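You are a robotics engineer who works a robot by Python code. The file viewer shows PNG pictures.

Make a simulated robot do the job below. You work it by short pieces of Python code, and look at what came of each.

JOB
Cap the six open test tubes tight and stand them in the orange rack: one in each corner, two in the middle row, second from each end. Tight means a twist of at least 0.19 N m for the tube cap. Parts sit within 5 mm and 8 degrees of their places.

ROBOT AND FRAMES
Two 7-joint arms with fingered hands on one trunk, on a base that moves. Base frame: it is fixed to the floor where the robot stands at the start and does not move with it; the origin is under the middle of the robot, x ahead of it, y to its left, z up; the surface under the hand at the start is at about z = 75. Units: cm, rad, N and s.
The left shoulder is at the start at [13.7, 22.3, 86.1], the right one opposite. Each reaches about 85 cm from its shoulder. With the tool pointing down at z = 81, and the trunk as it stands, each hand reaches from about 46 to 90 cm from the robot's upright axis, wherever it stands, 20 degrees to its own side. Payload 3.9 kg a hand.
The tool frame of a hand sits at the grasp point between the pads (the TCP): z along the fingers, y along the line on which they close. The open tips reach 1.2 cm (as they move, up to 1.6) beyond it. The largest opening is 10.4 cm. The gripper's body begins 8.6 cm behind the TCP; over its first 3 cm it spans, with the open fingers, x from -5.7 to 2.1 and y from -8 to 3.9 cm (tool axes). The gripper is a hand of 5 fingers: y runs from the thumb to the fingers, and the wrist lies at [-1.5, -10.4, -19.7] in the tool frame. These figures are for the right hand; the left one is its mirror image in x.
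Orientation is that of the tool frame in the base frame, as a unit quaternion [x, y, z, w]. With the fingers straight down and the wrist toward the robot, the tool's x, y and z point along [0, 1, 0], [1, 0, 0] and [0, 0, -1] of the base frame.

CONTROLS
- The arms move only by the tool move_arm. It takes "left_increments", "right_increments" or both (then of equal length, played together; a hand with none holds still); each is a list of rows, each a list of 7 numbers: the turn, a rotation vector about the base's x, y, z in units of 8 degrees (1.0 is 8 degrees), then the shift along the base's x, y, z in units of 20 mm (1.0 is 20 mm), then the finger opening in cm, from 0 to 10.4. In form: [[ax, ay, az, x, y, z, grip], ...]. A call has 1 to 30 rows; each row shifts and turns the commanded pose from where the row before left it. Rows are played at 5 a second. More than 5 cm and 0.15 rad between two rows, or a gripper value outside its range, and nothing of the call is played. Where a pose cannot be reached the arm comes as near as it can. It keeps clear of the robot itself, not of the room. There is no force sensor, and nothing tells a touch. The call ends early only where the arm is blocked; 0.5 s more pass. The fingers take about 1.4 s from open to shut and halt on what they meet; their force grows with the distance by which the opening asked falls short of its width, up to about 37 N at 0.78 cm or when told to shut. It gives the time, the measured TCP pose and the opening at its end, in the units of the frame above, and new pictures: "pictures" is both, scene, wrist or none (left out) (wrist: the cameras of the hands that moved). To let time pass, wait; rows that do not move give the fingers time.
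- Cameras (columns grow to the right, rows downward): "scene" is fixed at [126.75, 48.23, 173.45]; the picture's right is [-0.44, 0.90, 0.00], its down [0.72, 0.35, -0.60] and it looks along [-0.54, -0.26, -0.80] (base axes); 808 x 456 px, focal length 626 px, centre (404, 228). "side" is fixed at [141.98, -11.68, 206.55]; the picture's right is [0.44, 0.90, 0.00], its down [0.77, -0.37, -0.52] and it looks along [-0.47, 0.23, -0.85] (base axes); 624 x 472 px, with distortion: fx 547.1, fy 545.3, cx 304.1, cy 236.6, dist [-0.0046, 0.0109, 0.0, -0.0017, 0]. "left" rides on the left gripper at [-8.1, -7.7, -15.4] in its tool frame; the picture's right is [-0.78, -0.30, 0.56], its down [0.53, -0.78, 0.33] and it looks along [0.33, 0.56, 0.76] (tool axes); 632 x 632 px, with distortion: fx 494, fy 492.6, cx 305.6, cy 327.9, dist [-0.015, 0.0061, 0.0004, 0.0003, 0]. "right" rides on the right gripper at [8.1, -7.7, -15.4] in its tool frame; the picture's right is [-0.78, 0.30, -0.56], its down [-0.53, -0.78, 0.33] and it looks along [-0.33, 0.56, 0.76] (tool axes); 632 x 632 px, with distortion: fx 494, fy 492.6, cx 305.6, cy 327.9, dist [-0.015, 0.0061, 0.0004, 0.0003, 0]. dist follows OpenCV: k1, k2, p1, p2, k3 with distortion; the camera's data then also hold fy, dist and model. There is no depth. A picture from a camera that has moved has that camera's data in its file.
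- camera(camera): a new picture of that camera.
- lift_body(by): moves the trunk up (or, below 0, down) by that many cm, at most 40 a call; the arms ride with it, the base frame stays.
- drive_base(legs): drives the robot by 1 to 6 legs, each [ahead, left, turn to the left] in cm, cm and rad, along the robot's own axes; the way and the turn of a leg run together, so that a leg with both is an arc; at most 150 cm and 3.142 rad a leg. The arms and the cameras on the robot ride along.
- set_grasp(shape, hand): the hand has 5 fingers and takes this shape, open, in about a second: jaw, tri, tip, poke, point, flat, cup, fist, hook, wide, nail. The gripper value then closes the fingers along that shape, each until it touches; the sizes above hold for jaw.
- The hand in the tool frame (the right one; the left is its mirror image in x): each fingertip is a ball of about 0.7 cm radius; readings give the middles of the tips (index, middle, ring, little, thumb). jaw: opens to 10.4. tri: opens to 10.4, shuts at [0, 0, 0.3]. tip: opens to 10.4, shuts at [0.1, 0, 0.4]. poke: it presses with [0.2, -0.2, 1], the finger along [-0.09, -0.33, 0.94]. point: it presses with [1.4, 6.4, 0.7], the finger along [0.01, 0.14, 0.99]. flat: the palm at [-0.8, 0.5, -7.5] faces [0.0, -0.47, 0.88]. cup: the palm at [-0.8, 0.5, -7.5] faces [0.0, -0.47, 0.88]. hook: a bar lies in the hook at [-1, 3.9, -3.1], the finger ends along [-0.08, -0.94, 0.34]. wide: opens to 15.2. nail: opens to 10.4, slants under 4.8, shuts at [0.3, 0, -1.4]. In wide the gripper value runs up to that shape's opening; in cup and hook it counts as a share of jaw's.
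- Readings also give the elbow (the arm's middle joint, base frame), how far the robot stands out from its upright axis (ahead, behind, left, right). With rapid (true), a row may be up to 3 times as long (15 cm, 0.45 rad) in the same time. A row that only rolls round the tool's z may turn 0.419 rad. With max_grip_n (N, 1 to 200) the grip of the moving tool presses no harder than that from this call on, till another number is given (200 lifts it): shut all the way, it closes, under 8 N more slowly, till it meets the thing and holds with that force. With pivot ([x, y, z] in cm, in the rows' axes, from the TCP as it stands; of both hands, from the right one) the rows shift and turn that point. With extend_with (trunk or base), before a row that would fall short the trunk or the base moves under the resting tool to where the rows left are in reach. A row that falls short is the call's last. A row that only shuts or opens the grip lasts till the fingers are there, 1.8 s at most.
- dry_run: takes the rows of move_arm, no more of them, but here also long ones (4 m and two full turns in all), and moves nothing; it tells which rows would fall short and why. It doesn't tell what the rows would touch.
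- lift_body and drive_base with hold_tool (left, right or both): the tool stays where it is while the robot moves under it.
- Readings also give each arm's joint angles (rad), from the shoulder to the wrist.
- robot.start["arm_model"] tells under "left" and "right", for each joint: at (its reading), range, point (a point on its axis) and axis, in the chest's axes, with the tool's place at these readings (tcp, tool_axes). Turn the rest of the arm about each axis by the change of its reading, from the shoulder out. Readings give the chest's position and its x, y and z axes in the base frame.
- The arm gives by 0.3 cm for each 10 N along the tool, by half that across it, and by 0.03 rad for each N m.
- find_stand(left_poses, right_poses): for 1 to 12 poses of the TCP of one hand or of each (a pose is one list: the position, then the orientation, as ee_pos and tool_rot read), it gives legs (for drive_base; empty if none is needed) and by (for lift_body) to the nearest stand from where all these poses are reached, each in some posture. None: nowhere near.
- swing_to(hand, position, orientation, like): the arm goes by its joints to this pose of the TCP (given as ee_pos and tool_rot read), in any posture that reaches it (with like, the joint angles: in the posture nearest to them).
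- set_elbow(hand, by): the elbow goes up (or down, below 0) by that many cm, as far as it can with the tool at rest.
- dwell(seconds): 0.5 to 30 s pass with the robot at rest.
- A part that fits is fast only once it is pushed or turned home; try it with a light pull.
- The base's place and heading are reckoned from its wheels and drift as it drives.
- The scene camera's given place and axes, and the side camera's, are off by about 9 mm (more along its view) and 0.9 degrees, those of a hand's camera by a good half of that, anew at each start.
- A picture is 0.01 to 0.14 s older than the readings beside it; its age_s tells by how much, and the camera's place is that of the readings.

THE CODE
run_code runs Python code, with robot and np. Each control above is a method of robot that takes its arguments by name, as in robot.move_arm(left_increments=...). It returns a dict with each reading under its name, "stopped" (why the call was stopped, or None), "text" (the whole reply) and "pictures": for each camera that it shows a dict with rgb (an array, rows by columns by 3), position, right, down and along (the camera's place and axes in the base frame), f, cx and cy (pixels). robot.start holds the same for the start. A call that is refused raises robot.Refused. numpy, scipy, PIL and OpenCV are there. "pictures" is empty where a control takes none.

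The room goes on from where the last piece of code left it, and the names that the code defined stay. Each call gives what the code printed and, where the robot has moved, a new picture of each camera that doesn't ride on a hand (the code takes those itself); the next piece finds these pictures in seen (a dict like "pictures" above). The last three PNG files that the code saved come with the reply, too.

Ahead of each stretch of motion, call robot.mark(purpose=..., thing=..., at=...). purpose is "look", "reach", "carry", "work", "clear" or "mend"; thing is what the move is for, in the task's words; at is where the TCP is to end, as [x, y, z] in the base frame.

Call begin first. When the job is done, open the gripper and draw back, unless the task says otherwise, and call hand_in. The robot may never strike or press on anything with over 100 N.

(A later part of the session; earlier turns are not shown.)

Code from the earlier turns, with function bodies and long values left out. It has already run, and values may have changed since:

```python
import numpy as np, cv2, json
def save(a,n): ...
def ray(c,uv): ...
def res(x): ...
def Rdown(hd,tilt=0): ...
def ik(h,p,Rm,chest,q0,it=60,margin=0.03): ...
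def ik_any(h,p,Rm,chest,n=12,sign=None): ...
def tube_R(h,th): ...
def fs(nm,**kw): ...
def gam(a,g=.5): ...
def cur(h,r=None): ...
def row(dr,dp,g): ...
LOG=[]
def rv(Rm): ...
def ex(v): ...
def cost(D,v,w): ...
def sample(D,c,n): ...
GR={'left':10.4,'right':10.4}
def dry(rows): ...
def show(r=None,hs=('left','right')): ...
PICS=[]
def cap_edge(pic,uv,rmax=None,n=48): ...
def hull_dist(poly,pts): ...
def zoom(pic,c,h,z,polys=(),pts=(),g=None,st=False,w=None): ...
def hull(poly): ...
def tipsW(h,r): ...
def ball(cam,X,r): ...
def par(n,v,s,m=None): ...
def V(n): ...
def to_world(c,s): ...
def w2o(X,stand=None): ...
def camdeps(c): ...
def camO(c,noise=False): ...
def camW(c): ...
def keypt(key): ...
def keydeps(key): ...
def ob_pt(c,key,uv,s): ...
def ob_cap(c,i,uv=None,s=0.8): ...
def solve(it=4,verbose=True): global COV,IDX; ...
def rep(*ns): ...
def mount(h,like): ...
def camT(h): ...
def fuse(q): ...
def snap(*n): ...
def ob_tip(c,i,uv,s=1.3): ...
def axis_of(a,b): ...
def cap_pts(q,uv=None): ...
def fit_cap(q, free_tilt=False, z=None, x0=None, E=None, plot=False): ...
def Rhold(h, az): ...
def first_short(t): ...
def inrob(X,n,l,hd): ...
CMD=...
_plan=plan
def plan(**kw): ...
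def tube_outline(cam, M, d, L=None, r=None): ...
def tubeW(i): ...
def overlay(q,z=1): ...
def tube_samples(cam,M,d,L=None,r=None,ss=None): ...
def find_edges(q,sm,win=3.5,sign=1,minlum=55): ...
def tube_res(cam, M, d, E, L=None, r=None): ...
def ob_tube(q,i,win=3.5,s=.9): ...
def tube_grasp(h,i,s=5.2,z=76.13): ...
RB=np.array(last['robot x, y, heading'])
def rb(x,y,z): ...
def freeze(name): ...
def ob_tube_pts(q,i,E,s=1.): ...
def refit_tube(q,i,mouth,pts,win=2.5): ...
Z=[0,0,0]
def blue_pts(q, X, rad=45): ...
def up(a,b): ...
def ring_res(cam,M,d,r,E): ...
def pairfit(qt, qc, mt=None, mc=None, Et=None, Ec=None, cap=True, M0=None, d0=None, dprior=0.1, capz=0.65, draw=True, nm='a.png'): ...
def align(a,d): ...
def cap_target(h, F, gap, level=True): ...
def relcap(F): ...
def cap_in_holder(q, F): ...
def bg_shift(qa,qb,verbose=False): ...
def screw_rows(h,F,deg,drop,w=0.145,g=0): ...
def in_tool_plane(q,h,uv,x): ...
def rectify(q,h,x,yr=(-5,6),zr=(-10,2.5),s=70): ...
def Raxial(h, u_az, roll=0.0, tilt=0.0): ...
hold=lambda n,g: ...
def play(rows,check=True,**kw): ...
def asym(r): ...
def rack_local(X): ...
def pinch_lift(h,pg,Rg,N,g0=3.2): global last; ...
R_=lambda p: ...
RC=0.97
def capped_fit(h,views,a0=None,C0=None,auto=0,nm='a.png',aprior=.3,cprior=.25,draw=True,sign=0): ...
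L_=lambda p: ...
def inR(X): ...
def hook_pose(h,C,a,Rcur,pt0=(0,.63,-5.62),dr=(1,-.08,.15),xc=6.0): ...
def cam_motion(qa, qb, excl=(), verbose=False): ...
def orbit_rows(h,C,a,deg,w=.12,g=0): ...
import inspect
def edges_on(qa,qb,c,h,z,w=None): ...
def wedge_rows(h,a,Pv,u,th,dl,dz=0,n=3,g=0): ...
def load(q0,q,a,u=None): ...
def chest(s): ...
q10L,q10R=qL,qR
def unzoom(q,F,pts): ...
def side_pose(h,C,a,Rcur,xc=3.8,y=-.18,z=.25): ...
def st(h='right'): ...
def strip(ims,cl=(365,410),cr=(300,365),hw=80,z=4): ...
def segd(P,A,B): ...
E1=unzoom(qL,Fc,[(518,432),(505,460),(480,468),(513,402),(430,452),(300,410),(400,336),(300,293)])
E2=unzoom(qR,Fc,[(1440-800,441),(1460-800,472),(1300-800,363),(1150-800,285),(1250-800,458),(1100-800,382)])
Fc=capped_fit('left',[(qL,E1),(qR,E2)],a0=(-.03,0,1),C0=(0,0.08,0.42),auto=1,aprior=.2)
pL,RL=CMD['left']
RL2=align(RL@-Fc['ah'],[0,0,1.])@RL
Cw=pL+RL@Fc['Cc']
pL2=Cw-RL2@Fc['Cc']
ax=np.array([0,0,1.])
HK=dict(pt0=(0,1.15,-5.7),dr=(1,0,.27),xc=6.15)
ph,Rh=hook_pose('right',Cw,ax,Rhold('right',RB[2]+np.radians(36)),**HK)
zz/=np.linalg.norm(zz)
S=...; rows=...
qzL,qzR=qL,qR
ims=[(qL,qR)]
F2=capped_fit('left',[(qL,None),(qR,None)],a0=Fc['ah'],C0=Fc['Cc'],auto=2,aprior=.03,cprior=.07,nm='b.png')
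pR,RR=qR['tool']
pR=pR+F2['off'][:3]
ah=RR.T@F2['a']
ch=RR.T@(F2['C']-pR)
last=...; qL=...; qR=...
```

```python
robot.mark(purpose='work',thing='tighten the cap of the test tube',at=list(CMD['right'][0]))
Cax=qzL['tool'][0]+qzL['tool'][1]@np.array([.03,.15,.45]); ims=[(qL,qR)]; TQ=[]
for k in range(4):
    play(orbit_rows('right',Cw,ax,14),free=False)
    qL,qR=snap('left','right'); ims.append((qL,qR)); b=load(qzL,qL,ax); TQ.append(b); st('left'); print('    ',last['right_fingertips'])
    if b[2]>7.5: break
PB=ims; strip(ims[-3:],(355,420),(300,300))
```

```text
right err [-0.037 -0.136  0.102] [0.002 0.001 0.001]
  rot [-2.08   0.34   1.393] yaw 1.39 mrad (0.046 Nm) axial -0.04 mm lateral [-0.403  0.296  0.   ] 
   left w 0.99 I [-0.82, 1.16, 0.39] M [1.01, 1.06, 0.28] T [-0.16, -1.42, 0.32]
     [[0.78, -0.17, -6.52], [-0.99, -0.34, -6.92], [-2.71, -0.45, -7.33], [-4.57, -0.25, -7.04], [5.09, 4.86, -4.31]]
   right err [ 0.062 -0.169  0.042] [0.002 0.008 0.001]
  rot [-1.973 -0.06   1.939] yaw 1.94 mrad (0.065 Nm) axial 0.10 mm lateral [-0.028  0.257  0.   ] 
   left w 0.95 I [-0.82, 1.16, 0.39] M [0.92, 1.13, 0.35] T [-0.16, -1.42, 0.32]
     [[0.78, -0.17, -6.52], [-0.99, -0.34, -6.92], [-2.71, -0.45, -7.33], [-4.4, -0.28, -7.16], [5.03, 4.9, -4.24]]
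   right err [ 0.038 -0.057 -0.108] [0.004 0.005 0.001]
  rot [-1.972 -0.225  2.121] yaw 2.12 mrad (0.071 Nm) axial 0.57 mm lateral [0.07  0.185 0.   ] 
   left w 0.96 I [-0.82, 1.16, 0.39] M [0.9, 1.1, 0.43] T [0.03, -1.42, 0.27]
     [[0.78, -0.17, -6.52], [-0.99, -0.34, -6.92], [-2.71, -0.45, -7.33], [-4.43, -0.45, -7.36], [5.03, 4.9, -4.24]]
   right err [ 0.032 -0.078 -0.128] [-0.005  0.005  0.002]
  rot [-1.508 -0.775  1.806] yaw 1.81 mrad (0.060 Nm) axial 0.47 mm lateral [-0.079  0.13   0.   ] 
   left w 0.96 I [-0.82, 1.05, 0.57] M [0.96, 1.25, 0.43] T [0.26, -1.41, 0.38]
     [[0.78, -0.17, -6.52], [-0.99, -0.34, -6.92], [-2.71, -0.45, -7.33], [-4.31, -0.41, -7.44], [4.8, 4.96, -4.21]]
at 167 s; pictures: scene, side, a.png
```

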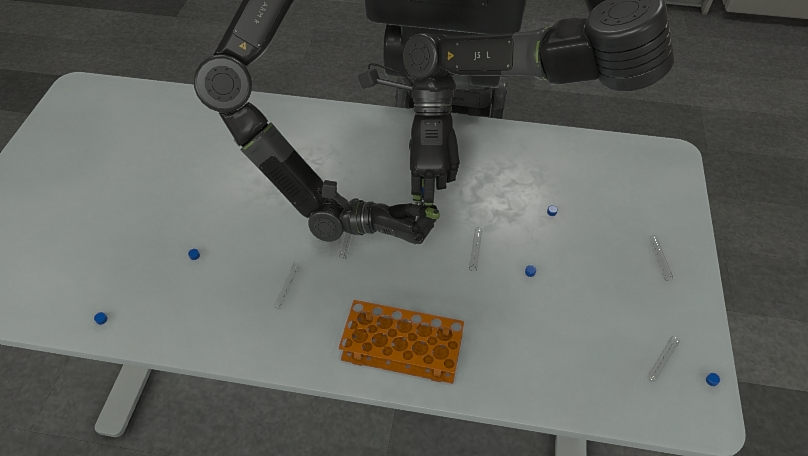

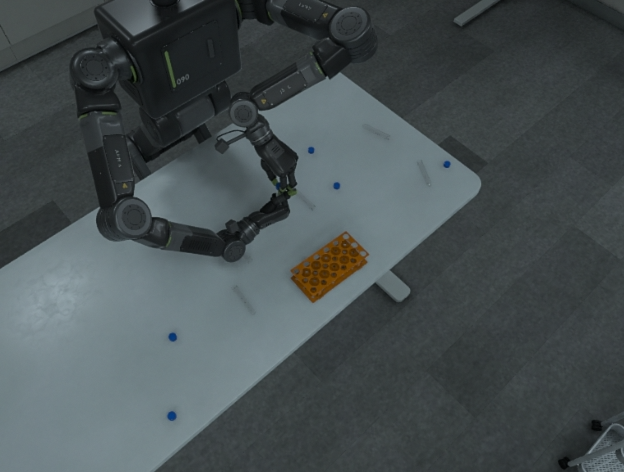

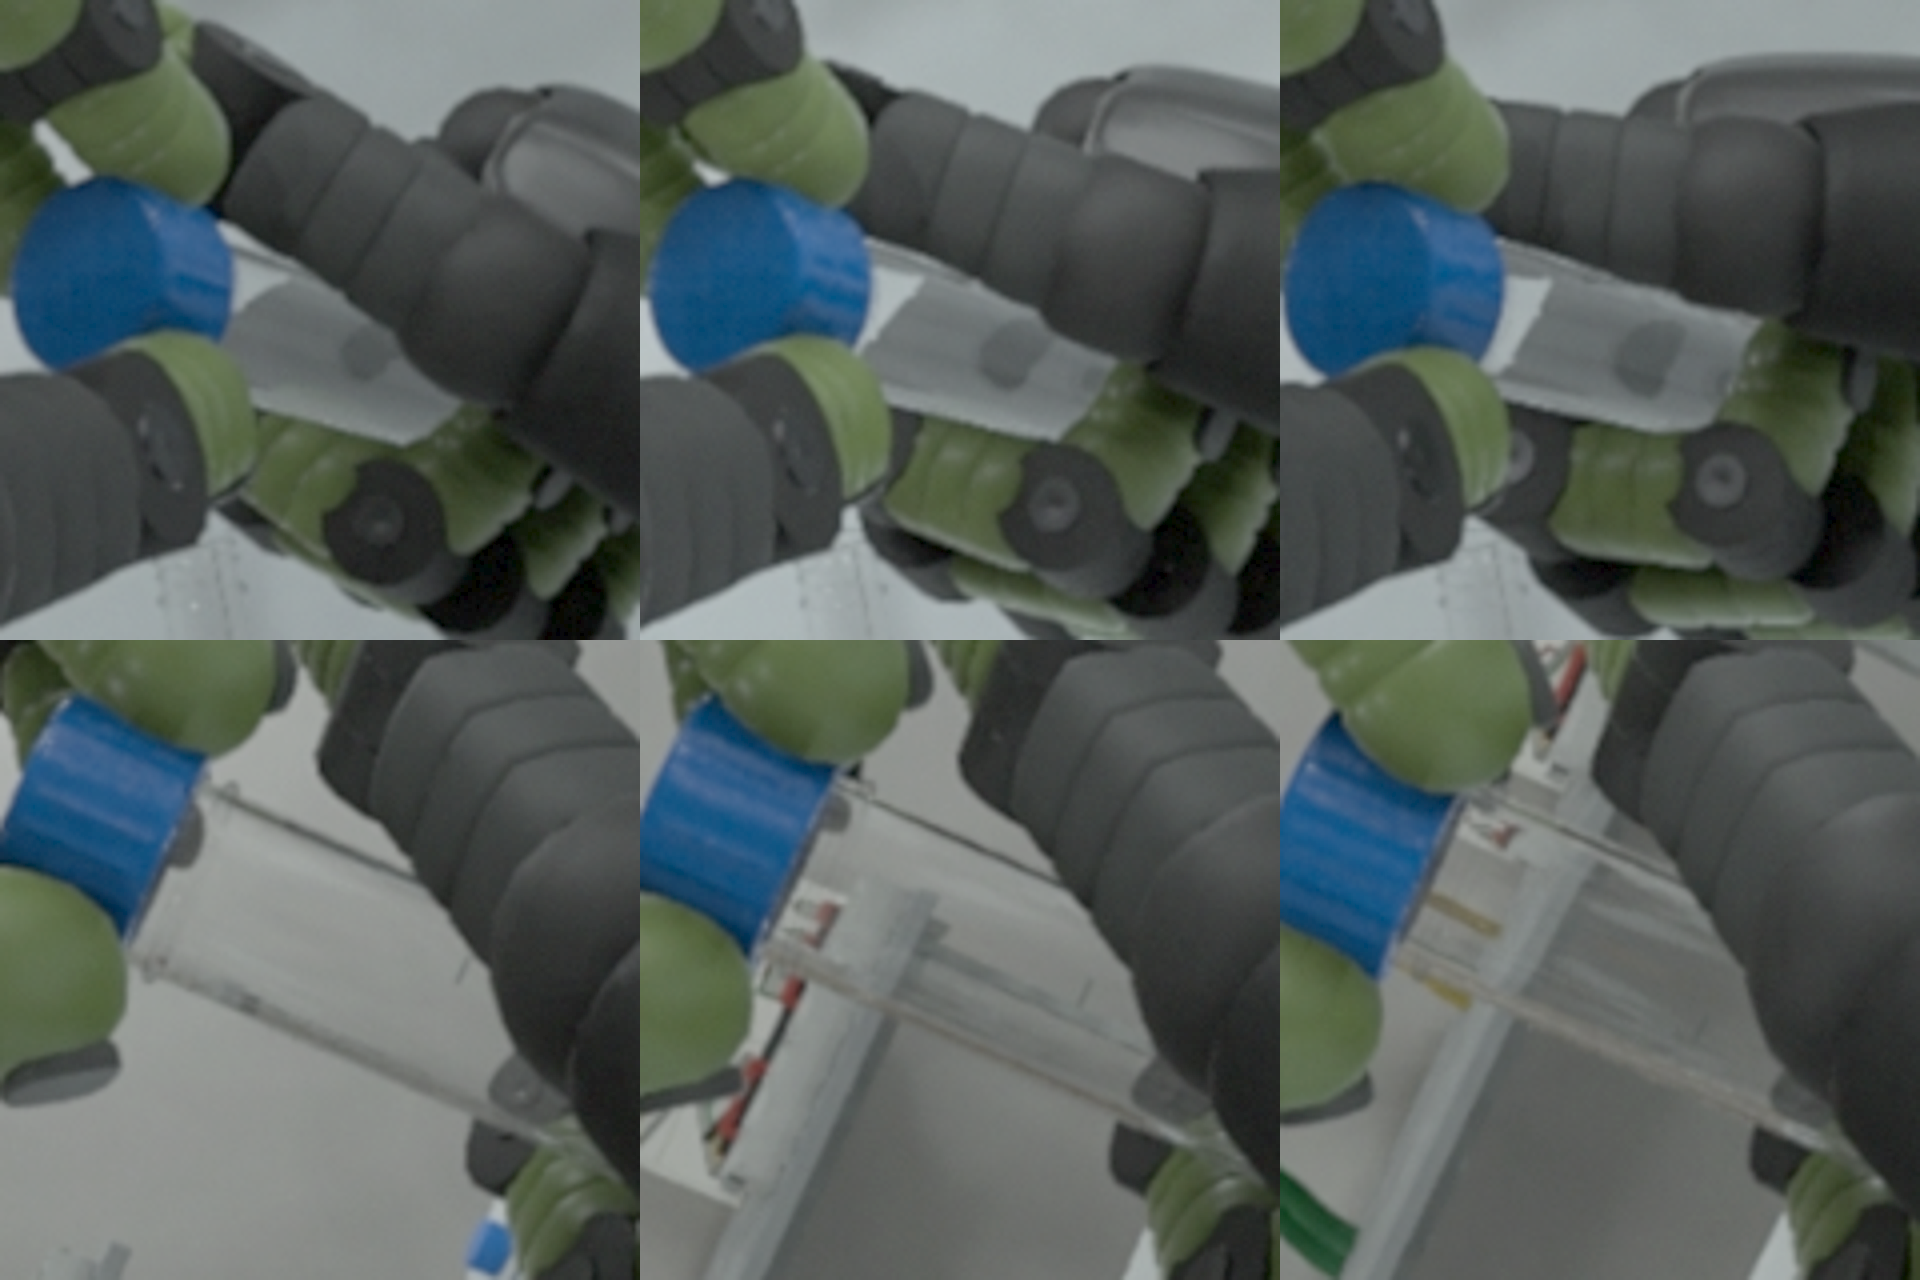

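```python
for i,q in list(enumerate(PICS))[112:]:
    s=q['state']
    if q['name']=='left': print(i,s['time'],s['right_shape'],s['right_grip_width'],'R hd %.0f'%np.degrees(np.arctan2(*cur('right',s)[1][1::-1,1])),end=' | ')
ih=[i for i,q in enumerate(PICS) if q['name']=='left' and abs(q['state']['right_grip_width']-1.71)<.01 and q['state']['right_shape']=='hook'][0]
ic=[i for i,q in enumerate(PICS) if q['name']=='left' and abs(q['state']['time']-q10L['state']['time'])<.01][0]
save(np.hstack([zoom(PICS[i],(390,450),110,4,g=.5) for i in (ih,ic)]),'a.png'); print(ih,ic)
```

```text
113 126.9 hook 0.0 R hd 90 | 115 128.3 hook 0.0 R hd 89 | 117 130.5 hook 0.0 R hd 89 | 119 131.1 hook 0.0 R hd 89 | 121 132.8 hook 0.0 R hd 89 | 123 133.7 hook 0.0 R hd 90 | 125 134.5 hook 0.0 R hd 90 | 127 136.6 hook 0.0 R hd 90 | 129 138.0 hook 1.71 R hd 90 | 131 144.2 tri 9.6 R hd 7 | 133 146.3 tri 3.03 R hd 6 | 135 148.6 tri 0.86 R hd 6 | 137 149.7 tri 0.16 R hd 6 | 139 152.9 tri 4.6 R hd 6 | 141 157.1 hook 3.97 R hd -2 | 143 158.6 hook 0.57 R hd -2 | 145 160.1 hook 0.05 R hd -2 | 147 161.6 hook 0.0 R hd -2 | 149 163.0 hook 0.0 R hd 12 | 151 164.3 hook 0.0 R hd 26 | 153 165.7 hook 0.0 R hd 40 | 155 167.1 hook 0.0 R hd 54 | 129 117
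at 167 s; pictures: a.png
```

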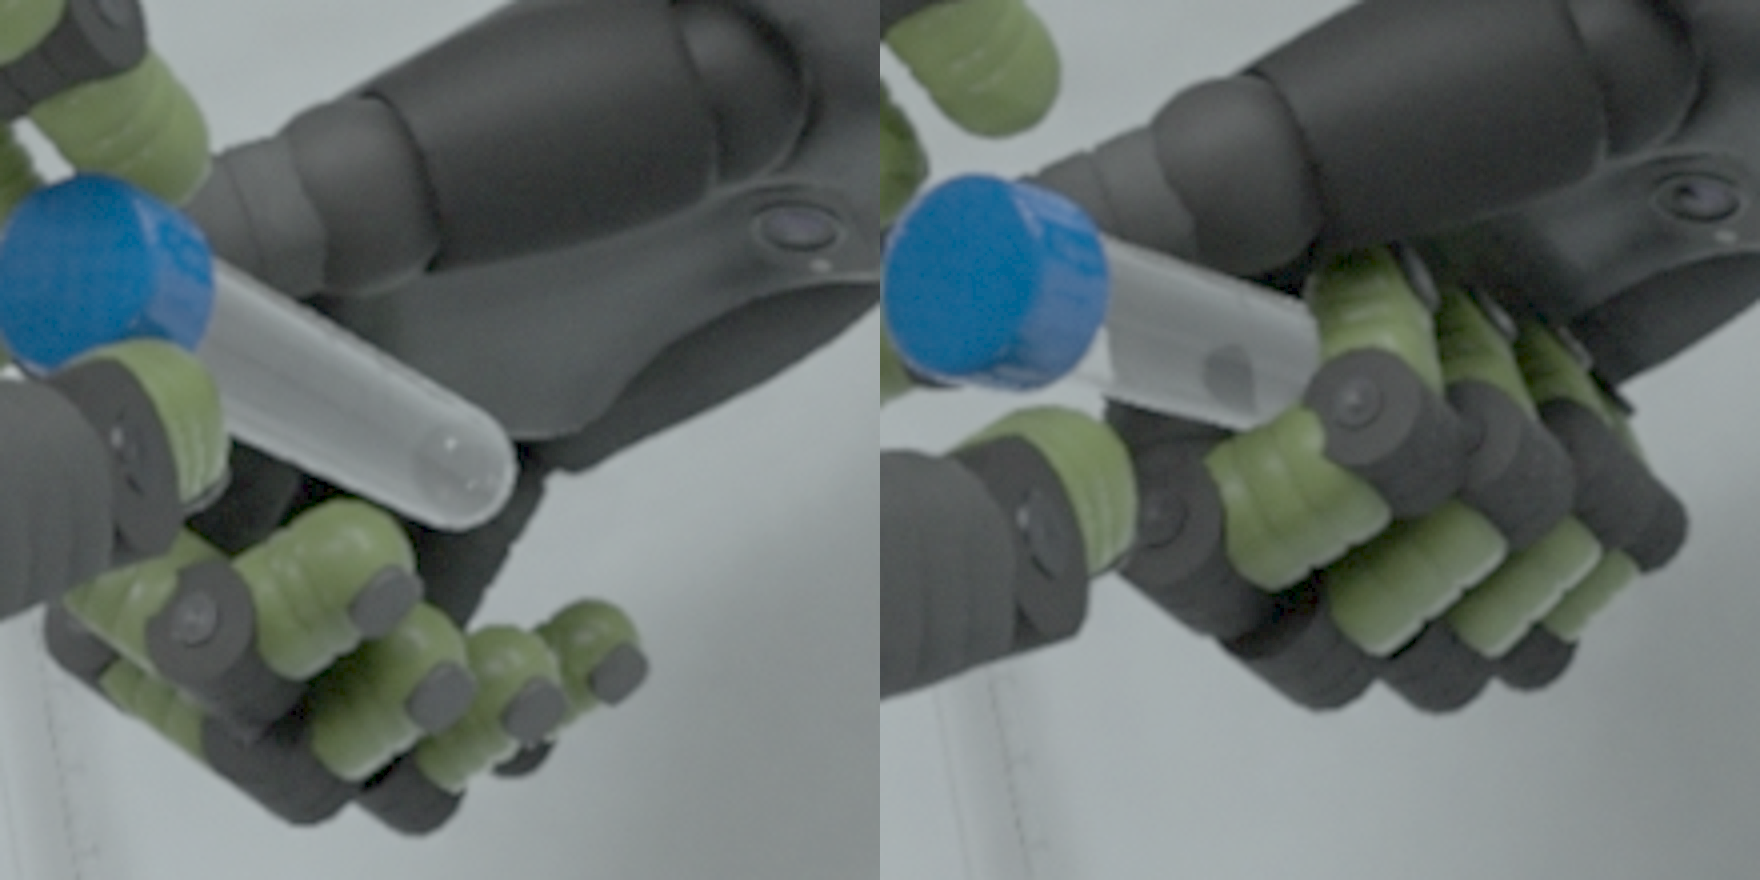

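```python
def onx(q,h,uv,x):
    p,Rm=cur(h,q['state']); t,d=ray(camO(q),np.array(uv,float)); t=Rm.T@(t-p); d=Rm.T@d; return t+d*(x-t[0])/d[0]
o=np.array([280,340])
print('closed DIP',onx(PICS[ic],'right',o+np.array([477,403])/4,1.55),'PIP',onx(PICS[ic],'right',o+np.array([283,517])/4,1.55),'tip',PICS[ic]['state']['right_fingertips'][0])
print('half DIP',onx(PICS[ih],'right',o+np.array([197,612])/4,1.55),'tip',PICS[ih]['state']['right_fingertips'][:4])
o=np.array([365-80,410-80])
print('tri DIP',onx(PICS[135],'right',o+np.array([930-640,205])/4,1.6),'PIP',onx(PICS[135],'right',o+np.array([1122-640,75])/4,1.6),PICS[135]['state']['right_fingertips'][0])
for i in (141,143,145,147): print(PICS[i]['state']['right_fingertips'][:4])
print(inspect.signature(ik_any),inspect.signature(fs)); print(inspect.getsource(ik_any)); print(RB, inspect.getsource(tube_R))
```

```text
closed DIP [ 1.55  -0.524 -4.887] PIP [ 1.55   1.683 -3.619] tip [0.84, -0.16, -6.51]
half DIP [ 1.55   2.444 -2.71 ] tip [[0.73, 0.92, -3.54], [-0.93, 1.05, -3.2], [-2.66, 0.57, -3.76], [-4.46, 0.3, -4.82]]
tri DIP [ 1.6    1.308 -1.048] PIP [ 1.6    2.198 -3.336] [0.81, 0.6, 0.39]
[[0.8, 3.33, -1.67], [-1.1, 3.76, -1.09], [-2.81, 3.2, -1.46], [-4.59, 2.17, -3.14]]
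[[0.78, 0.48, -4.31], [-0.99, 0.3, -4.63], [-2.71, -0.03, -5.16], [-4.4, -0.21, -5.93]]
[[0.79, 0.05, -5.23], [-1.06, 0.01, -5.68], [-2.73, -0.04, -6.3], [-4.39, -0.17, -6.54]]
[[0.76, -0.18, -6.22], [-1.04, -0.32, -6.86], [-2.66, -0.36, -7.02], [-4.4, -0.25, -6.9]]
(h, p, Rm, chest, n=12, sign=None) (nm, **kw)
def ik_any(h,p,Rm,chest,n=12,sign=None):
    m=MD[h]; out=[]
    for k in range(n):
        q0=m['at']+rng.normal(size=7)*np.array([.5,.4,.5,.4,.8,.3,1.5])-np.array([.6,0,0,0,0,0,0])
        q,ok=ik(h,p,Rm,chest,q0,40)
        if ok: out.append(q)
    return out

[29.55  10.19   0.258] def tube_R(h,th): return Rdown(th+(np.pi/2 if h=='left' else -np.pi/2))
at 167 s; pictures: none, as the robot has not moved
```

```python
CH=chest(last); ZT=75.05
def mirror(h): return np.array([1 if h=='right' else -1,1,1.])
def press_pose(h,X,th_a,pt,lean=0,pitch=0):
    # X: contact point; th_a: azimuth from the tube's bottom to its cap; pt: contact in the (right) hand; lean>0 lowers the index side
    Rm=tube_R(h,th_a); sx=mirror(h)[0]
    Rm=Rm@ex(np.array([0,-sx*np.radians(lean),0]))@ex(np.array([np.radians(pitch),0,0]))
    return X-Rm@(np.array(pt)*mirror(h)),Rm
def track(h,poses,q0):
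    q=np.array(q0); out=[]
    for p,Rm in poses:
        q,ok=ik(h,p,Rm,CH,q); out.append((ok,q))
    return out
for fw in (36,41):
  for th in (130,145,160,175):
    X=rb(fw,1,ZT); a=np.array([np.cos(np.radians(th)+RB[2]),np.sin(np.radians(th)+RB[2]),0]); t=np.radians(th)+RB[2]
    pc,Rc=press_pose('left',X+a*4.5+[0,0,.4],t,(-2.7,1.5,-2.4)); pt_,Rt=press_pose('right',X-a*3.9+[0,0,0],t,(.75,2.2,-2.2),lean=8)
    o=[]
    for h,p,Rm in(('left',pc,Rc),('right',pt_,Rt)):
        rows,S=plan(**{h:[(p+[0,0,8],Rm,2),(p,Rm,2)]}); r=track(h,[s[:2] for s in S[h]],last[h+'_joint angles'])
        o.append((all(k for k,_ in r),np.round(r[-1][1],2)))
    print(fw,th,o)
print(press_pose('right',Z,0,Z,lean=8)[1])
```

```text
36 130 [(True, array([ 1.27,  0.43, -2.04,  1.44,  2.11, -0.93, -1.78])), (False, array([ 0.94,  0.56, -1.72,  1.84, -2.83,  0.94, -2.2 ]))]
36 145 [(True, array([ 1.28,  0.49, -2.08,  1.58,  2.06, -0.7 , -1.51])), (True, array([ 1.17,  0.53, -2.01,  1.78, -2.83,  0.66, -2.18]))]
36 160 [(True, array([ 1.33,  0.5 , -2.2 ,  1.71,  1.94, -0.42, -1.14])), (True, array([ 1.4 ,  0.41, -2.29,  1.68, -2.83,  0.34, -2.12]))]
36 175 [(True, array([ 1.51,  0.32, -2.51,  1.81,  0.17, -0.05,  1.02])), (True, array([ 1.49,  0.28, -2.44,  1.56, -2.83,  0.06, -2.17]))]
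41 130 [(True, array([ 1.24,  0.36, -1.95,  1.21,  2.16, -1.07, -1.89])), (True, array([ 1.18,  0.48, -1.98,  1.71, -2.83,  0.79, -1.97]))]
41 145 [(True, array([ 1.24,  0.44, -1.98,  1.38,  2.13, -0.84, -1.62])), (True, array([ 1.39,  0.38, -2.27,  1.62, -2.83,  0.47, -1.91]))]
41 160 [(False, array([ 1.27,  0.48, -2.05,  1.53,  2.05, -0.59, -1.31])), (True, array([ 1.47,  0.3 , -2.4 ,  1.5 , -2.83,  0.17, -1.99]))]
41 175 [(True, array([ 1.52,  0.29, -2.5 ,  1.64, -0.21,  0.11,  1.43])), (False, array([ 1.51,  0.2 , -2.5 ,  1.36, -2.83, -0.12, -2.09]))]
[[ 0.99   0.    -0.139]
 [ 0.    -1.    -0.   ]
 [-0.139  0.    -0.99 ]]
at 167 s; pictures: none, as the robot has not moved
```

```python
for i in (3,14,17,33,36): print(i,LOG[i]['left_joint angles'],LOG[i]['right_joint angles'],LOG[i]['right_ee_pos'],LOG[i]['left_ee_pos'])
show()
def coarse(h,wps,start=None,n=28):
    rows,S=plan(v=3.8,w=.14,**{h:wps}) if start is None else _plan(start={h:start},**{h:wps})
    s=S[h]; idx=np.unique(np.round(np.linspace(0,len(s)-1,min(n,len(s)))).astype(int)); s=[s[i] for i in idx]
    return {h:[row(rv(b[1]@a[1].T),b[0]-a[0],2) for a,b in zip(s[:-1],s[1:])]}
for hd in (25,45):
  for fw,lf,th in ((38,0,135),(38,0,150),(41,2,135),(41,2,150),(38,0,120)):
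    X=rb(fw,lf,ZT); t=np.radians(th)+RB[2]; a=np.array([np.cos(t),np.sin(t),0])
    ps,Rs=side_pose('right',Cw,ax,Rhold('right',np.radians(hd+53)),xc=5.2)
    pt_,Rt=press_pose('right',X-a*3.9,t,(.75,2.2,-2.2),lean=8); pc,Rc=press_pose('left',X+a*4.5+[0,0,.4],t,(-2.7,1.5,-2.4))
    r1=dry(coarse('right',[(ps,Rs,2),(X+[0,0,6],tube_R('right',t),2),(X+[0,0,1.1],tube_R('right',t),2),(pt_,Rt,2),(pt_+Rt[:,1]*4,Rt,2)]))
    print(hd,fw,lf,th,r1[:150])
```

```text
3 [2.025, 1.436, -1.974, 2.04, 1.237, -1.049, 0.7] [1.093, 0.101, -1.766, 1.477, -2.506, 0.778, -2.372] [39.05, 14.65, 76.19] [44.18, 37.95, 103.05]
14 [0.131, 1.253, -0.7, 1.808, 1.695, -0.672, -1.037] [1.517, 0.579, -1.641, 2.072, -1.861, 0.874, -2.831] [63.74, 21.71, 97.06] [52.16, 49.85, 76.2]
17 [-0.173, 0.442, -0.504, 1.805, 2.424, -0.281, -0.588] [1.524, 0.578, -1.637, 2.073, -1.854, 0.88, -2.829] [63.66, 21.78, 97.04] [63.62, 21.74, 85.99]
33 [1.562, 0.525, -1.592, 2.306, 1.054, -2.016, 2.278] [1.388, 0.44, -2.131, 1.651, -2.499, 0.442, -2.176] [72.11, 19.65, 76.13] [61.27, 31.16, 99.94]
36 [1.775, 0.148, -1.902, 2.044, 1.302, -1.789, 2.655] [0.016, 0.546, -0.843, 1.81, -2.363, -0.194, -1.983] [63.77, 21.35, 86.36] [63.42, 23.39, 96.1]
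t 167.1 stopped None chest [27.32, 9.69, 121.02]
left [63.86 21.22 93.14] x [-0.408  0.913  0.021] z [ 0.018  0.031 -0.999] hd 24.1 w 0.96 
   q [1.745, 0.197, -2.011, 2.183, 0.909, -1.569, 2.244] elb [54.95, 45.56, 125.12] 
   tips [[-0.82, 1.05, 0.57], [0.96, 1.25, 0.43], [2.54, -0.43, -6.53], [3.7, -0.66, -6.99], [0.26, -1.41, 0.38]]
right [58.9  23.7  87.75] x [ 0.215 -0.148  0.965] z [-0.779  0.57   0.262] hd 53.9 w 0.0 
   q [0.962, 0.461, -1.983, 1.314, -2.552, -1.018, -1.065] elb [63.56, -16.87, 102.51] 
   tips [[0.78, -0.17, -6.52], [-0.99, -0.34, -6.92], [-2.71, -0.45, -7.33], [-4.31, -0.41, -7.44], [4.8, 4.96, -4.21]]
25 38 0 135 every row is in reach
25 38 0 150 every row is in reach
25 41 2 135 every row is in reach
25 41 2 150 every row is in reach
25 38 0 120 right hand would fall short: row 19 (row 19: joint 5 at its end (1 is at the shoulder); short by 2.2 cm and 0.052 rad; another posture of the arm reac
45 38 0 135 every row is in reach
45 38 0 150 every row is in reach
45 41 2 135 every row is in reach
45 41 2 150 every row is in reach
45 38 0 120 right hand would fall short: row 17 (row 17: joint 5 at its end (1 is at the shoulder); short by 2.2 cm and 0.052 rad; another posture of the arm reac
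at 167 s; pictures: scene, side
```

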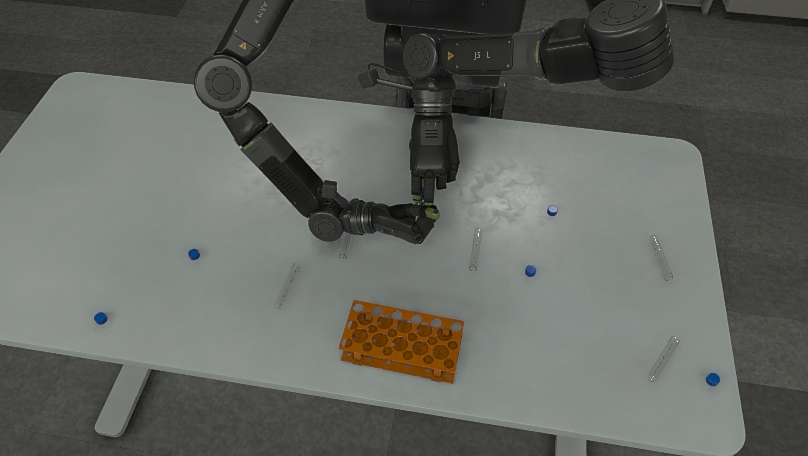

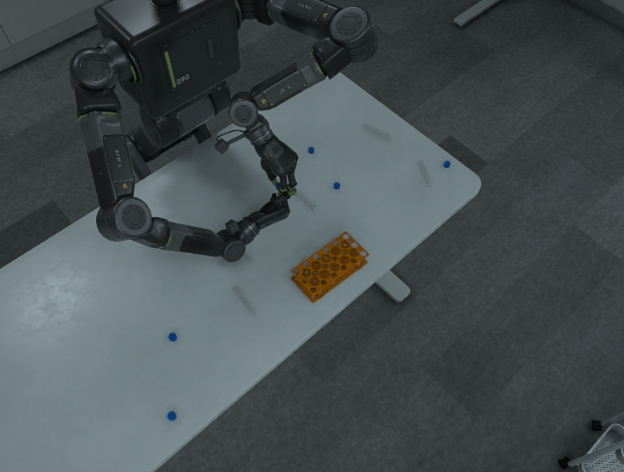

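```python
pR,RR=CMD['right']; zz=RR[:,2].copy(); zz[2]=0; zz/=np.linalg.norm(zz)
ps,Rs=side_pose('right',Cw,ax,Rhold('right',np.radians(45+53)),xc=5.0,y=-.15,z=.36)
robot.mark(purpose='mend',thing='test tube: change grip to lay it down for tightening',at=list(ps))
play({'right':[row(Z,Z,10.4)]},free=False)
assert last['right_fingertips'][0][1]>2.8 and last['right_fingertips'][2][1]>2.8
rows,S=plan(v=2.4,w=.1,smooth=1.5,right=[(pR-zz*6+RR[:,1]*.6,RR,10.4),(ps-Rs[:,2]*4.0,Rs,10.4)]); play(rows)
last=robot.set_grasp(shape='tri',hand='right'); GR['right']=10.4
qL,qR=snap('left','right'); st('left')
Fc=capped_fit('left',[(qL,None),(qR,None)],a0=Fc['ah'],C0=Fc['Cc'],auto=3,aprior=.08)
pR,RR=qR['tool']; print('axis in right',RR.T@Fc['a'],'cap',RR.T@(Fc['C']-pR),'bottom',RR.T@(Fc['B']-pR))
```

```text
right err [ 0.022 -0.038 -0.128] [-0.003  0.001  0.002]
   right err [-0.076 -0.097 -0.063] [-0.001  0.005 -0.001]
   left w 0.96 I [-0.95, 1.06, 0.47] M [0.84, 1.17, 0.42] T [-0.14, -1.49, 0.32]
cap in hand [0.067 0.091 0.471] axis in hand [-0.012 -0.043  0.999] sd [0.043 0.042 0.082 0.004 0.003] 
  C [64.006 21.328 92.636] a [ 0.016 -0.004  1.   ] (0.9 deg off vertical) bottom [63.859 21.361 83.237] off [ 0.085  0.061  0.022 -0.288  0.429] cost 16.6/137
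axis in right [ 1.     0.004 -0.008] cap [ 5.074 -0.207  4.263] bottom [-4.326 -0.245  4.34 ]
at 171 s; pictures: scene, side, a.png
```

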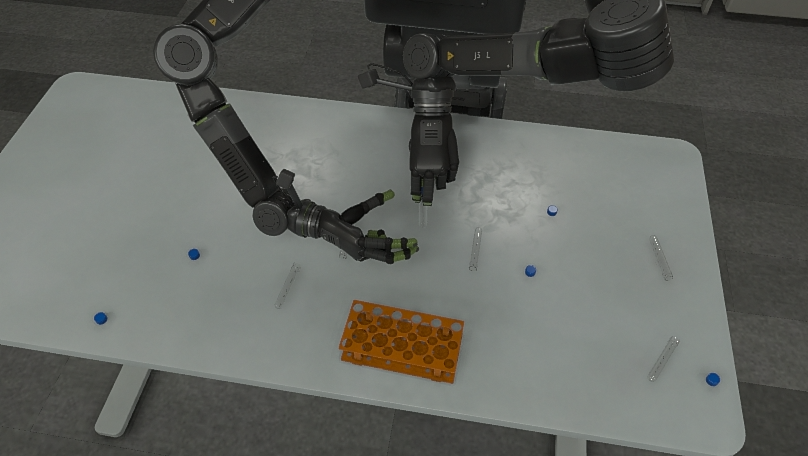

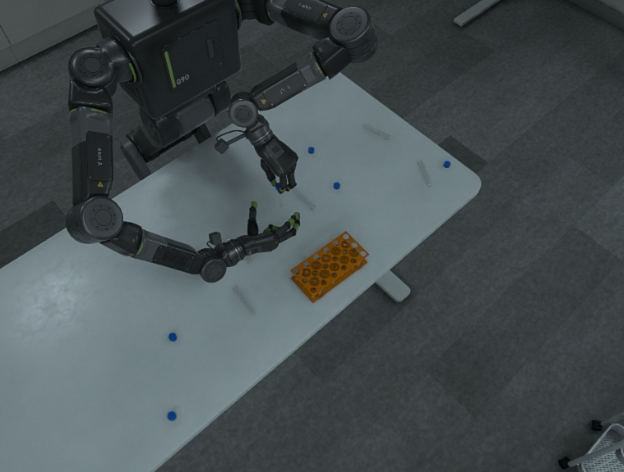

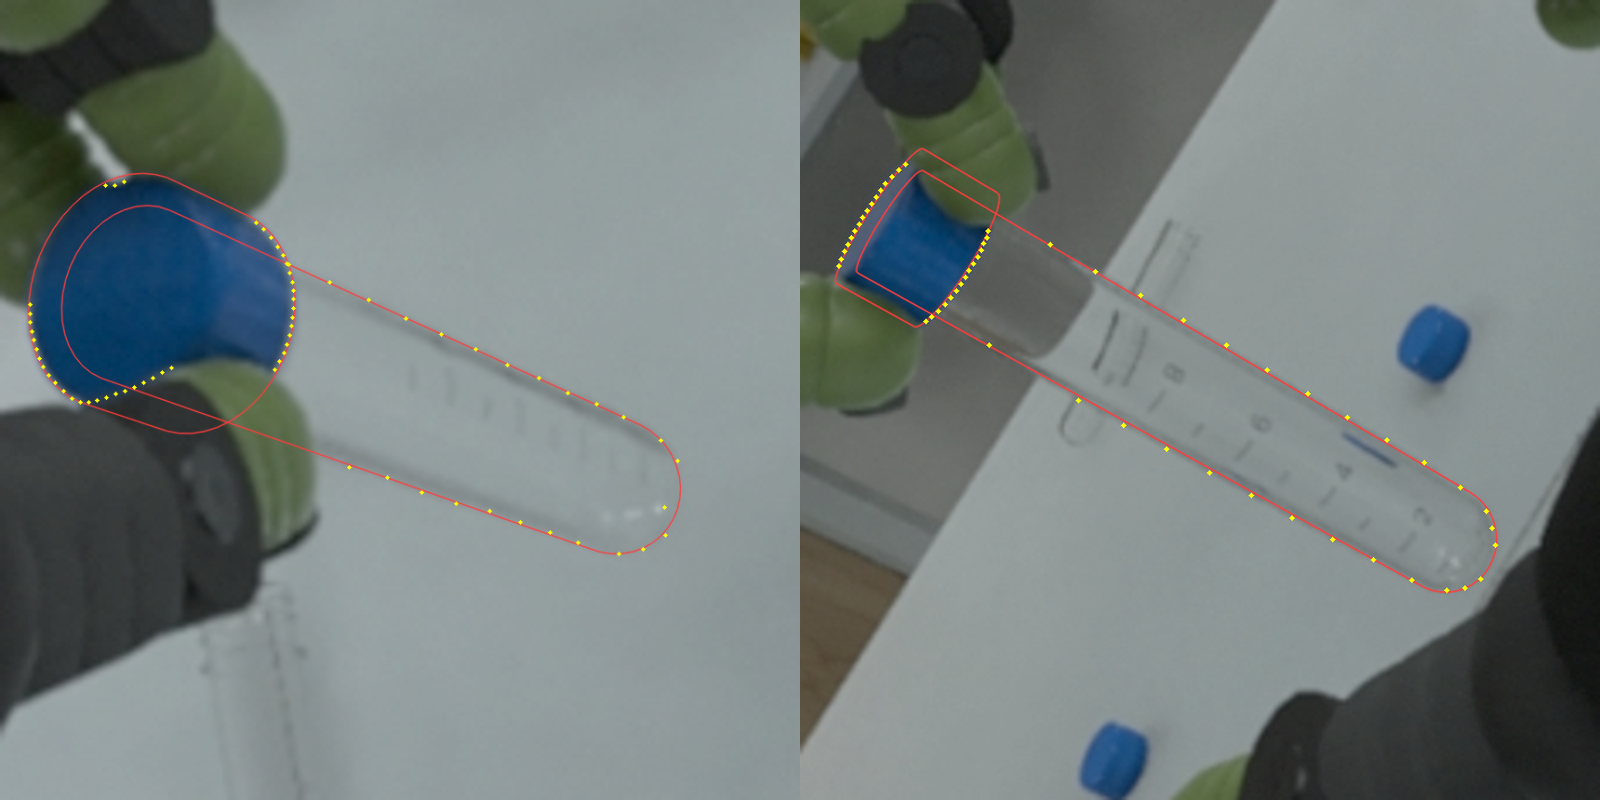

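```python
pRt=qR['tool'][0]+Fc['off'][:3]
p2,R2=side_pose('right',Fc['C'],Fc['a'],qR['tool'][1],xc=5.0,y=-.1,z=.40)
p2=CMD['right'][0]+(p2-pRt); R2=R2@qR['tool'][1].T@CMD['right'][1]
robot.mark(purpose='reach',thing='test tube',at=list(p2))
rows,S=plan(v=.9,w=.1,smooth=1,right=[(p2-R2[:,2]*2.0,R2,5.5),(p2,R2,3.4)]); play(rows,free=False); st()
play({'right':[row(Z,Z,0)]},free=False,max_grip_n=8); last=robot.dwell(seconds=.5)
qL,qR=snap('left','right'); st(); st('left')
F2=capped_fit('left',[(qL,None),(qR,None)],a0=Fc['ah'],C0=Fc['Cc'],auto=3,aprior=.05,cprior=.07)
pR,RR=qR['tool']; pR=pR+F2['off'][:3]; ah=RR.T@F2['a']; ch=RR.T@(F2['C']-pR); print('axis in right',ah,'cap',ch,'at pinch',ch-ah*ch[0]/ah[0])
```

```text
right err [0.086 0.117 0.076] [-0.003 -0.003  0.002]
   right w 3.33 I [0.81, 1.88, 0.27] M [-0.83, 2.07, 0.25] T [0.08, -2.13, 0.17]
   right err [-0.084  0.017  0.026] [-0.004 -0.005  0.002]
   right w 0.96 I [0.85, 0.96, 0.38] M [-0.87, 1.04, 0.43] T [-0.04, -1.55, 0.38]
   left w 0.95 I [-0.95, 1.06, 0.47] M [0.84, 1.24, 0.36] T [0.07, -1.54, 0.29]
cap in hand [0.088 0.084 0.426] axis in hand [ 0.003 -0.072  0.997] sd [0.03  0.031 0.055 0.006 0.004] 
  C [63.973 21.345 92.68 ] a [ 0.05  -0.005  0.999] (2.9 deg off vertical) bottom [63.501 21.39  83.292] off [ 0.113  0.1   -0.06  -0.301  0.393] cost 10.2/100
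axis in right [ 0.999  0.027 -0.034] cap [ 5.043 -0.135  0.447] at pinch [ 0.   -0.27  0.62]
at 176 s; pictures: scene, side, a.png
```

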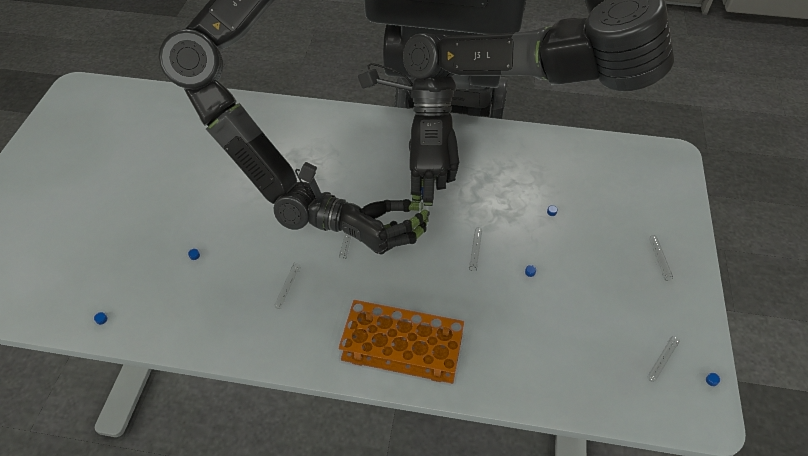

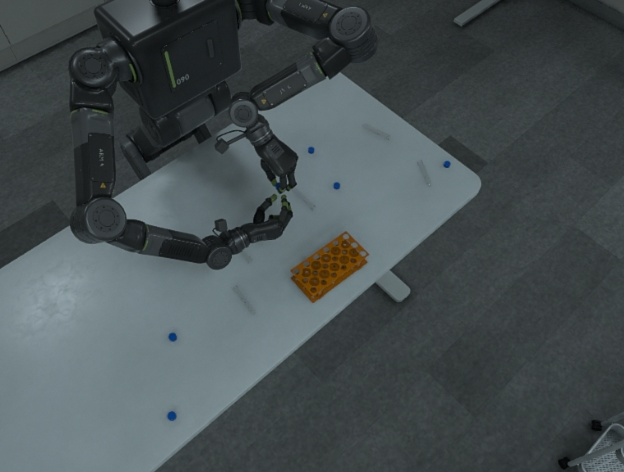

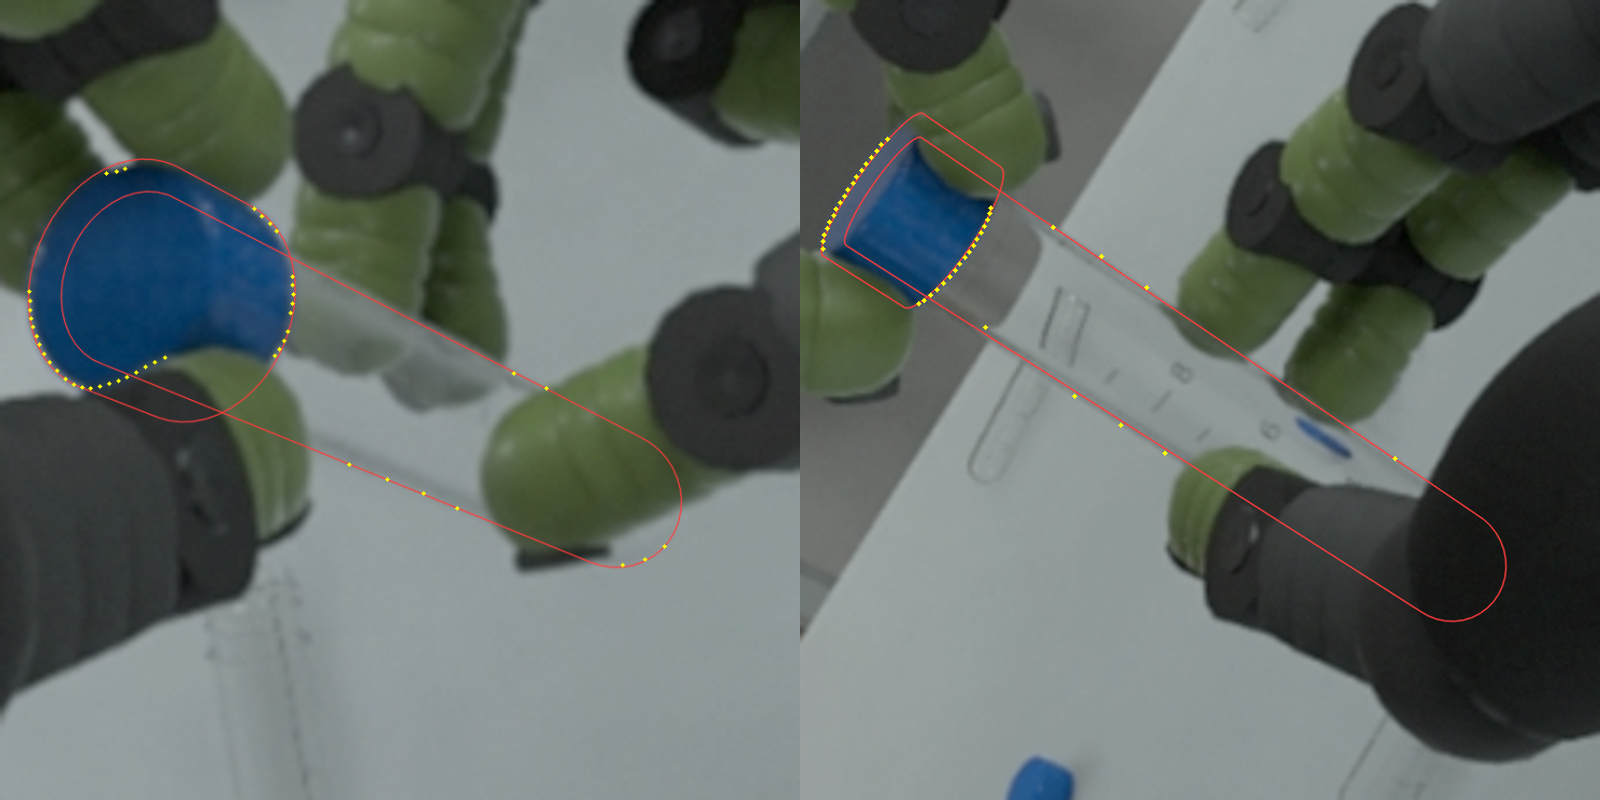

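```python
pR,RR=CMD['right']
robot.mark(purpose='clear',thing='tube cap: let go',at=list(CMD['left'][0]+[0,0,2.5]))
play({'right':[row(Z,RR[:,2]*.08,0)]*2},free=False,max_grip_n=6)
play({'left':[row(Z,Z,3.3)]},free=False)
play({'left':[row(Z,[0,0,z],3.3) for z in(.6,1.0,1.0)]})
qL,qR=snap('left','right'); st()
Ft=capped_fit('right',[(qR,None),(qL,None)],a0=-ah,C0=ch,auto=3,aprior=.05,cprior=.2)
ah=-Ft['ah']; ch=Ft['Cc']; print('at pinch',ch-ah*ch[0]/ah[0])
```

```text
right err [0.009 0.004 0.045] [-0.003 -0.003  0.002]
   left err [ 0.041 -0.141  0.095] [-0.003 -0.003  0.002]
   left err [ 0.011 -0.071 -0.055] [-0.003 -0.003  0.002]
   right w 0.7 I [0.84, 0.87, 0.48] M [-0.85, 1.09, 0.41] T [-0.04, -1.55, 0.38]
cap in hand [ 5.02  -0.299  0.33 ] axis in hand [-0.996  0.004  0.089] sd [0.024 0.048 0.098 0.005 0.006] 
  C [63.749 21.198 92.599] a [ 0.067 -0.065  0.996] (5.4 deg off vertical) bottom [63.116 21.813 83.24 ] off [-0.003 -0.06  -0.013  0.514 -0.203] cost 7.8/160
at pinch [ 0.    -0.278  0.779]
at 180 s; pictures: scene, side, a.png
```

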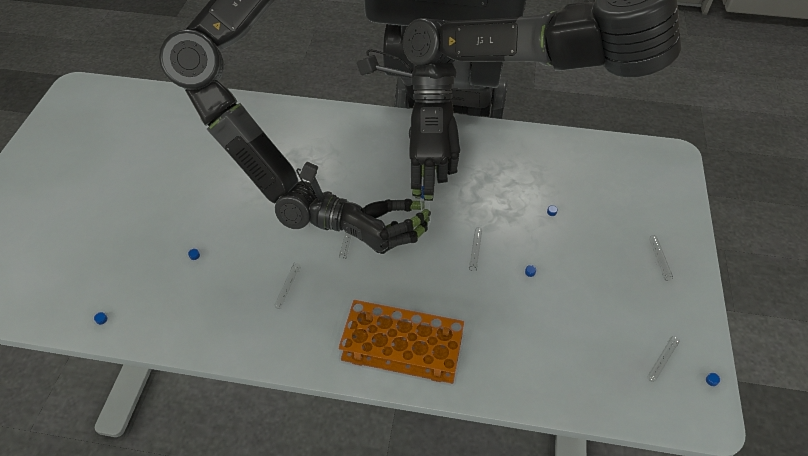

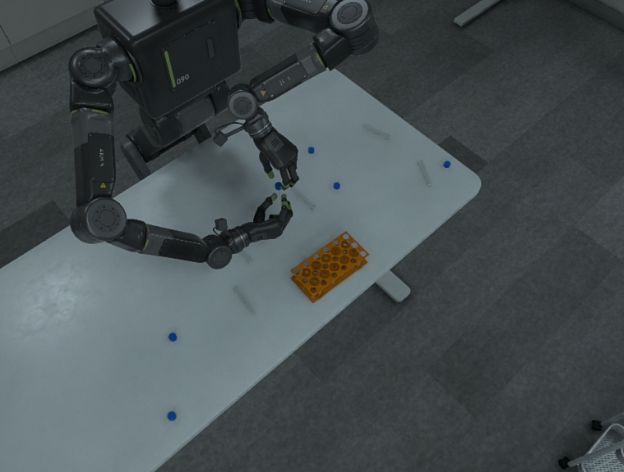

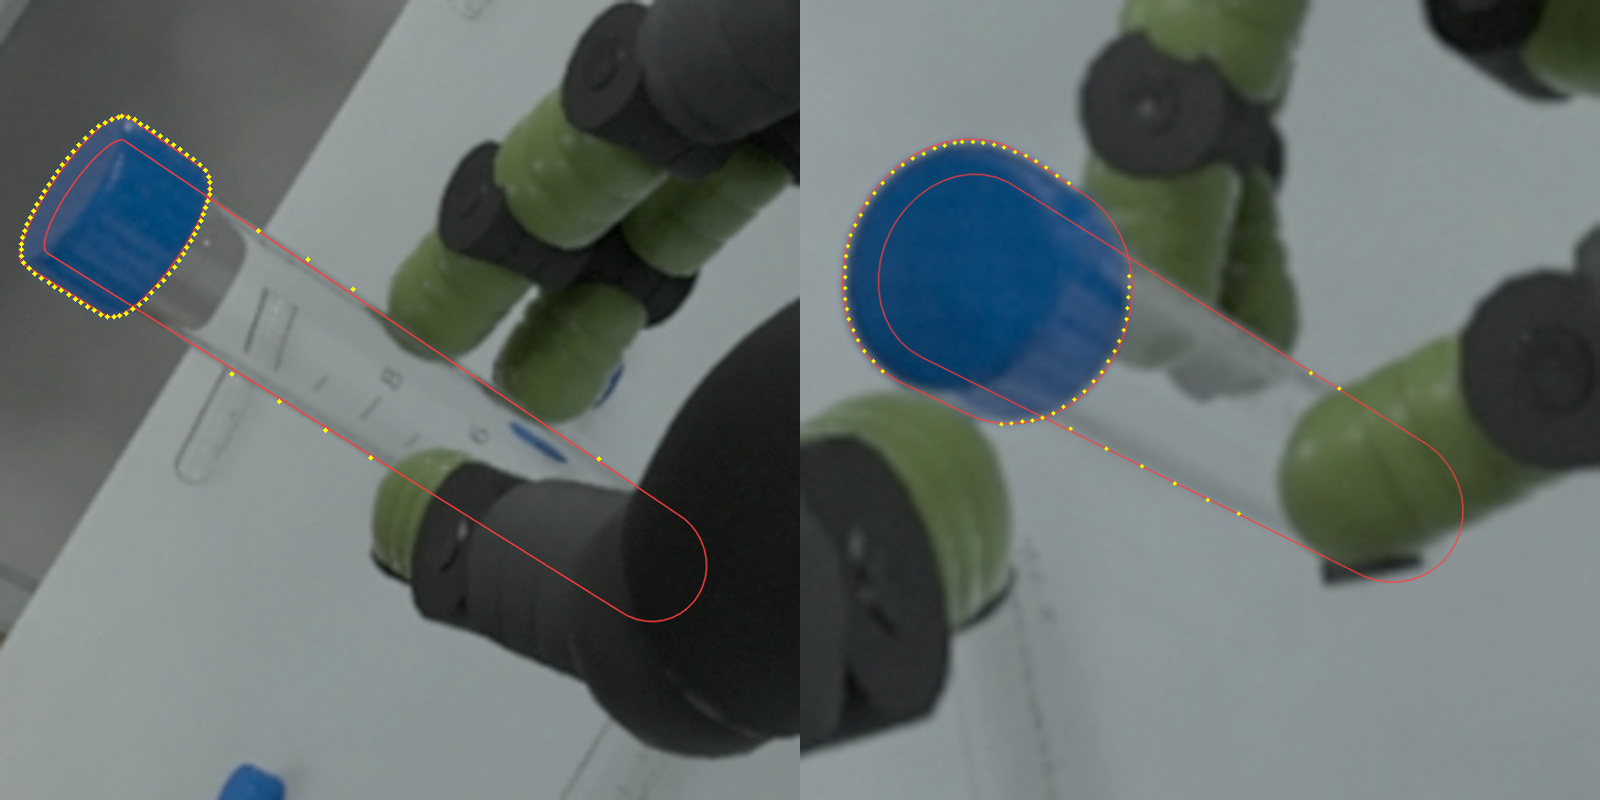

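```python
TH=np.radians(145)+RB[2]; aT=np.array([np.cos(TH),np.sin(TH),0]); XT=rb(38,0,ZT)
a3=aT+[0,0,.027]; a3/=np.linalg.norm(a3)
Rl=tube_R('right',TH); Rl=align(Rl@ah,a3)@Rl
Ctab=XT+aT*4.4+[0,0,RC+.12]; pl=Ctab-Rl@(ch+[0,0,.05])
pR,RR=CMD['right']; pL,RL=CMD['left']; RLh=tube_R('left',TH)
pLh=Ctab+aT*4.5-RLh[:,1]*6+[0,0,8]
Rmid=ex(rv(Rl@RR.T)*.7)@RR
rows,S=plan(v=3.0,w=.145,right=[(np.r_[(pl[:2]*.7+pR[:2]*.3),81.5],Rmid,0),(pl+[0,0,1.5],Rl,0),(pl,Rl,0)],left=[(pL+np.array([-3,7,1.]),Rdown(np.radians(-10)),3.3),(pLh,RLh,3.3)])
print(len(rows['right']))
robot.mark(purpose='carry',thing='capped test tube: lay it on the table for tightening',at=list(pl))
play({'right':[row(Z,Z,0)]},check=False,free=False,max_grip_n=3); st()
play(rows,free=False); st()
qL,qR=snap('left','right')
save(np.hstack([gam(qL['rgb'],.6),gam(qR['rgb'],.6)]),'a.png')
```

```text
19
   right err [-0.001  0.004  0.025] [-0.004 -0.005  0.002]
   right w 0.82 I [0.94, 0.9, 0.41] M [-0.85, 1.09, 0.41] T [0.05, -1.61, 0.38]
   right err [-0.05   0.077  0.139] [-0.003  0.002  0.001]
   left err [-0.034  0.108 -0.08 ] [ 0.004  0.001 -0.001]
   right w 0.93 I [0.93, 0.94, 0.5] M [-0.85, 1.09, 0.41] T [0.05, -1.61, 0.38]
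at 185 s; pictures: scene, side, a.png
```

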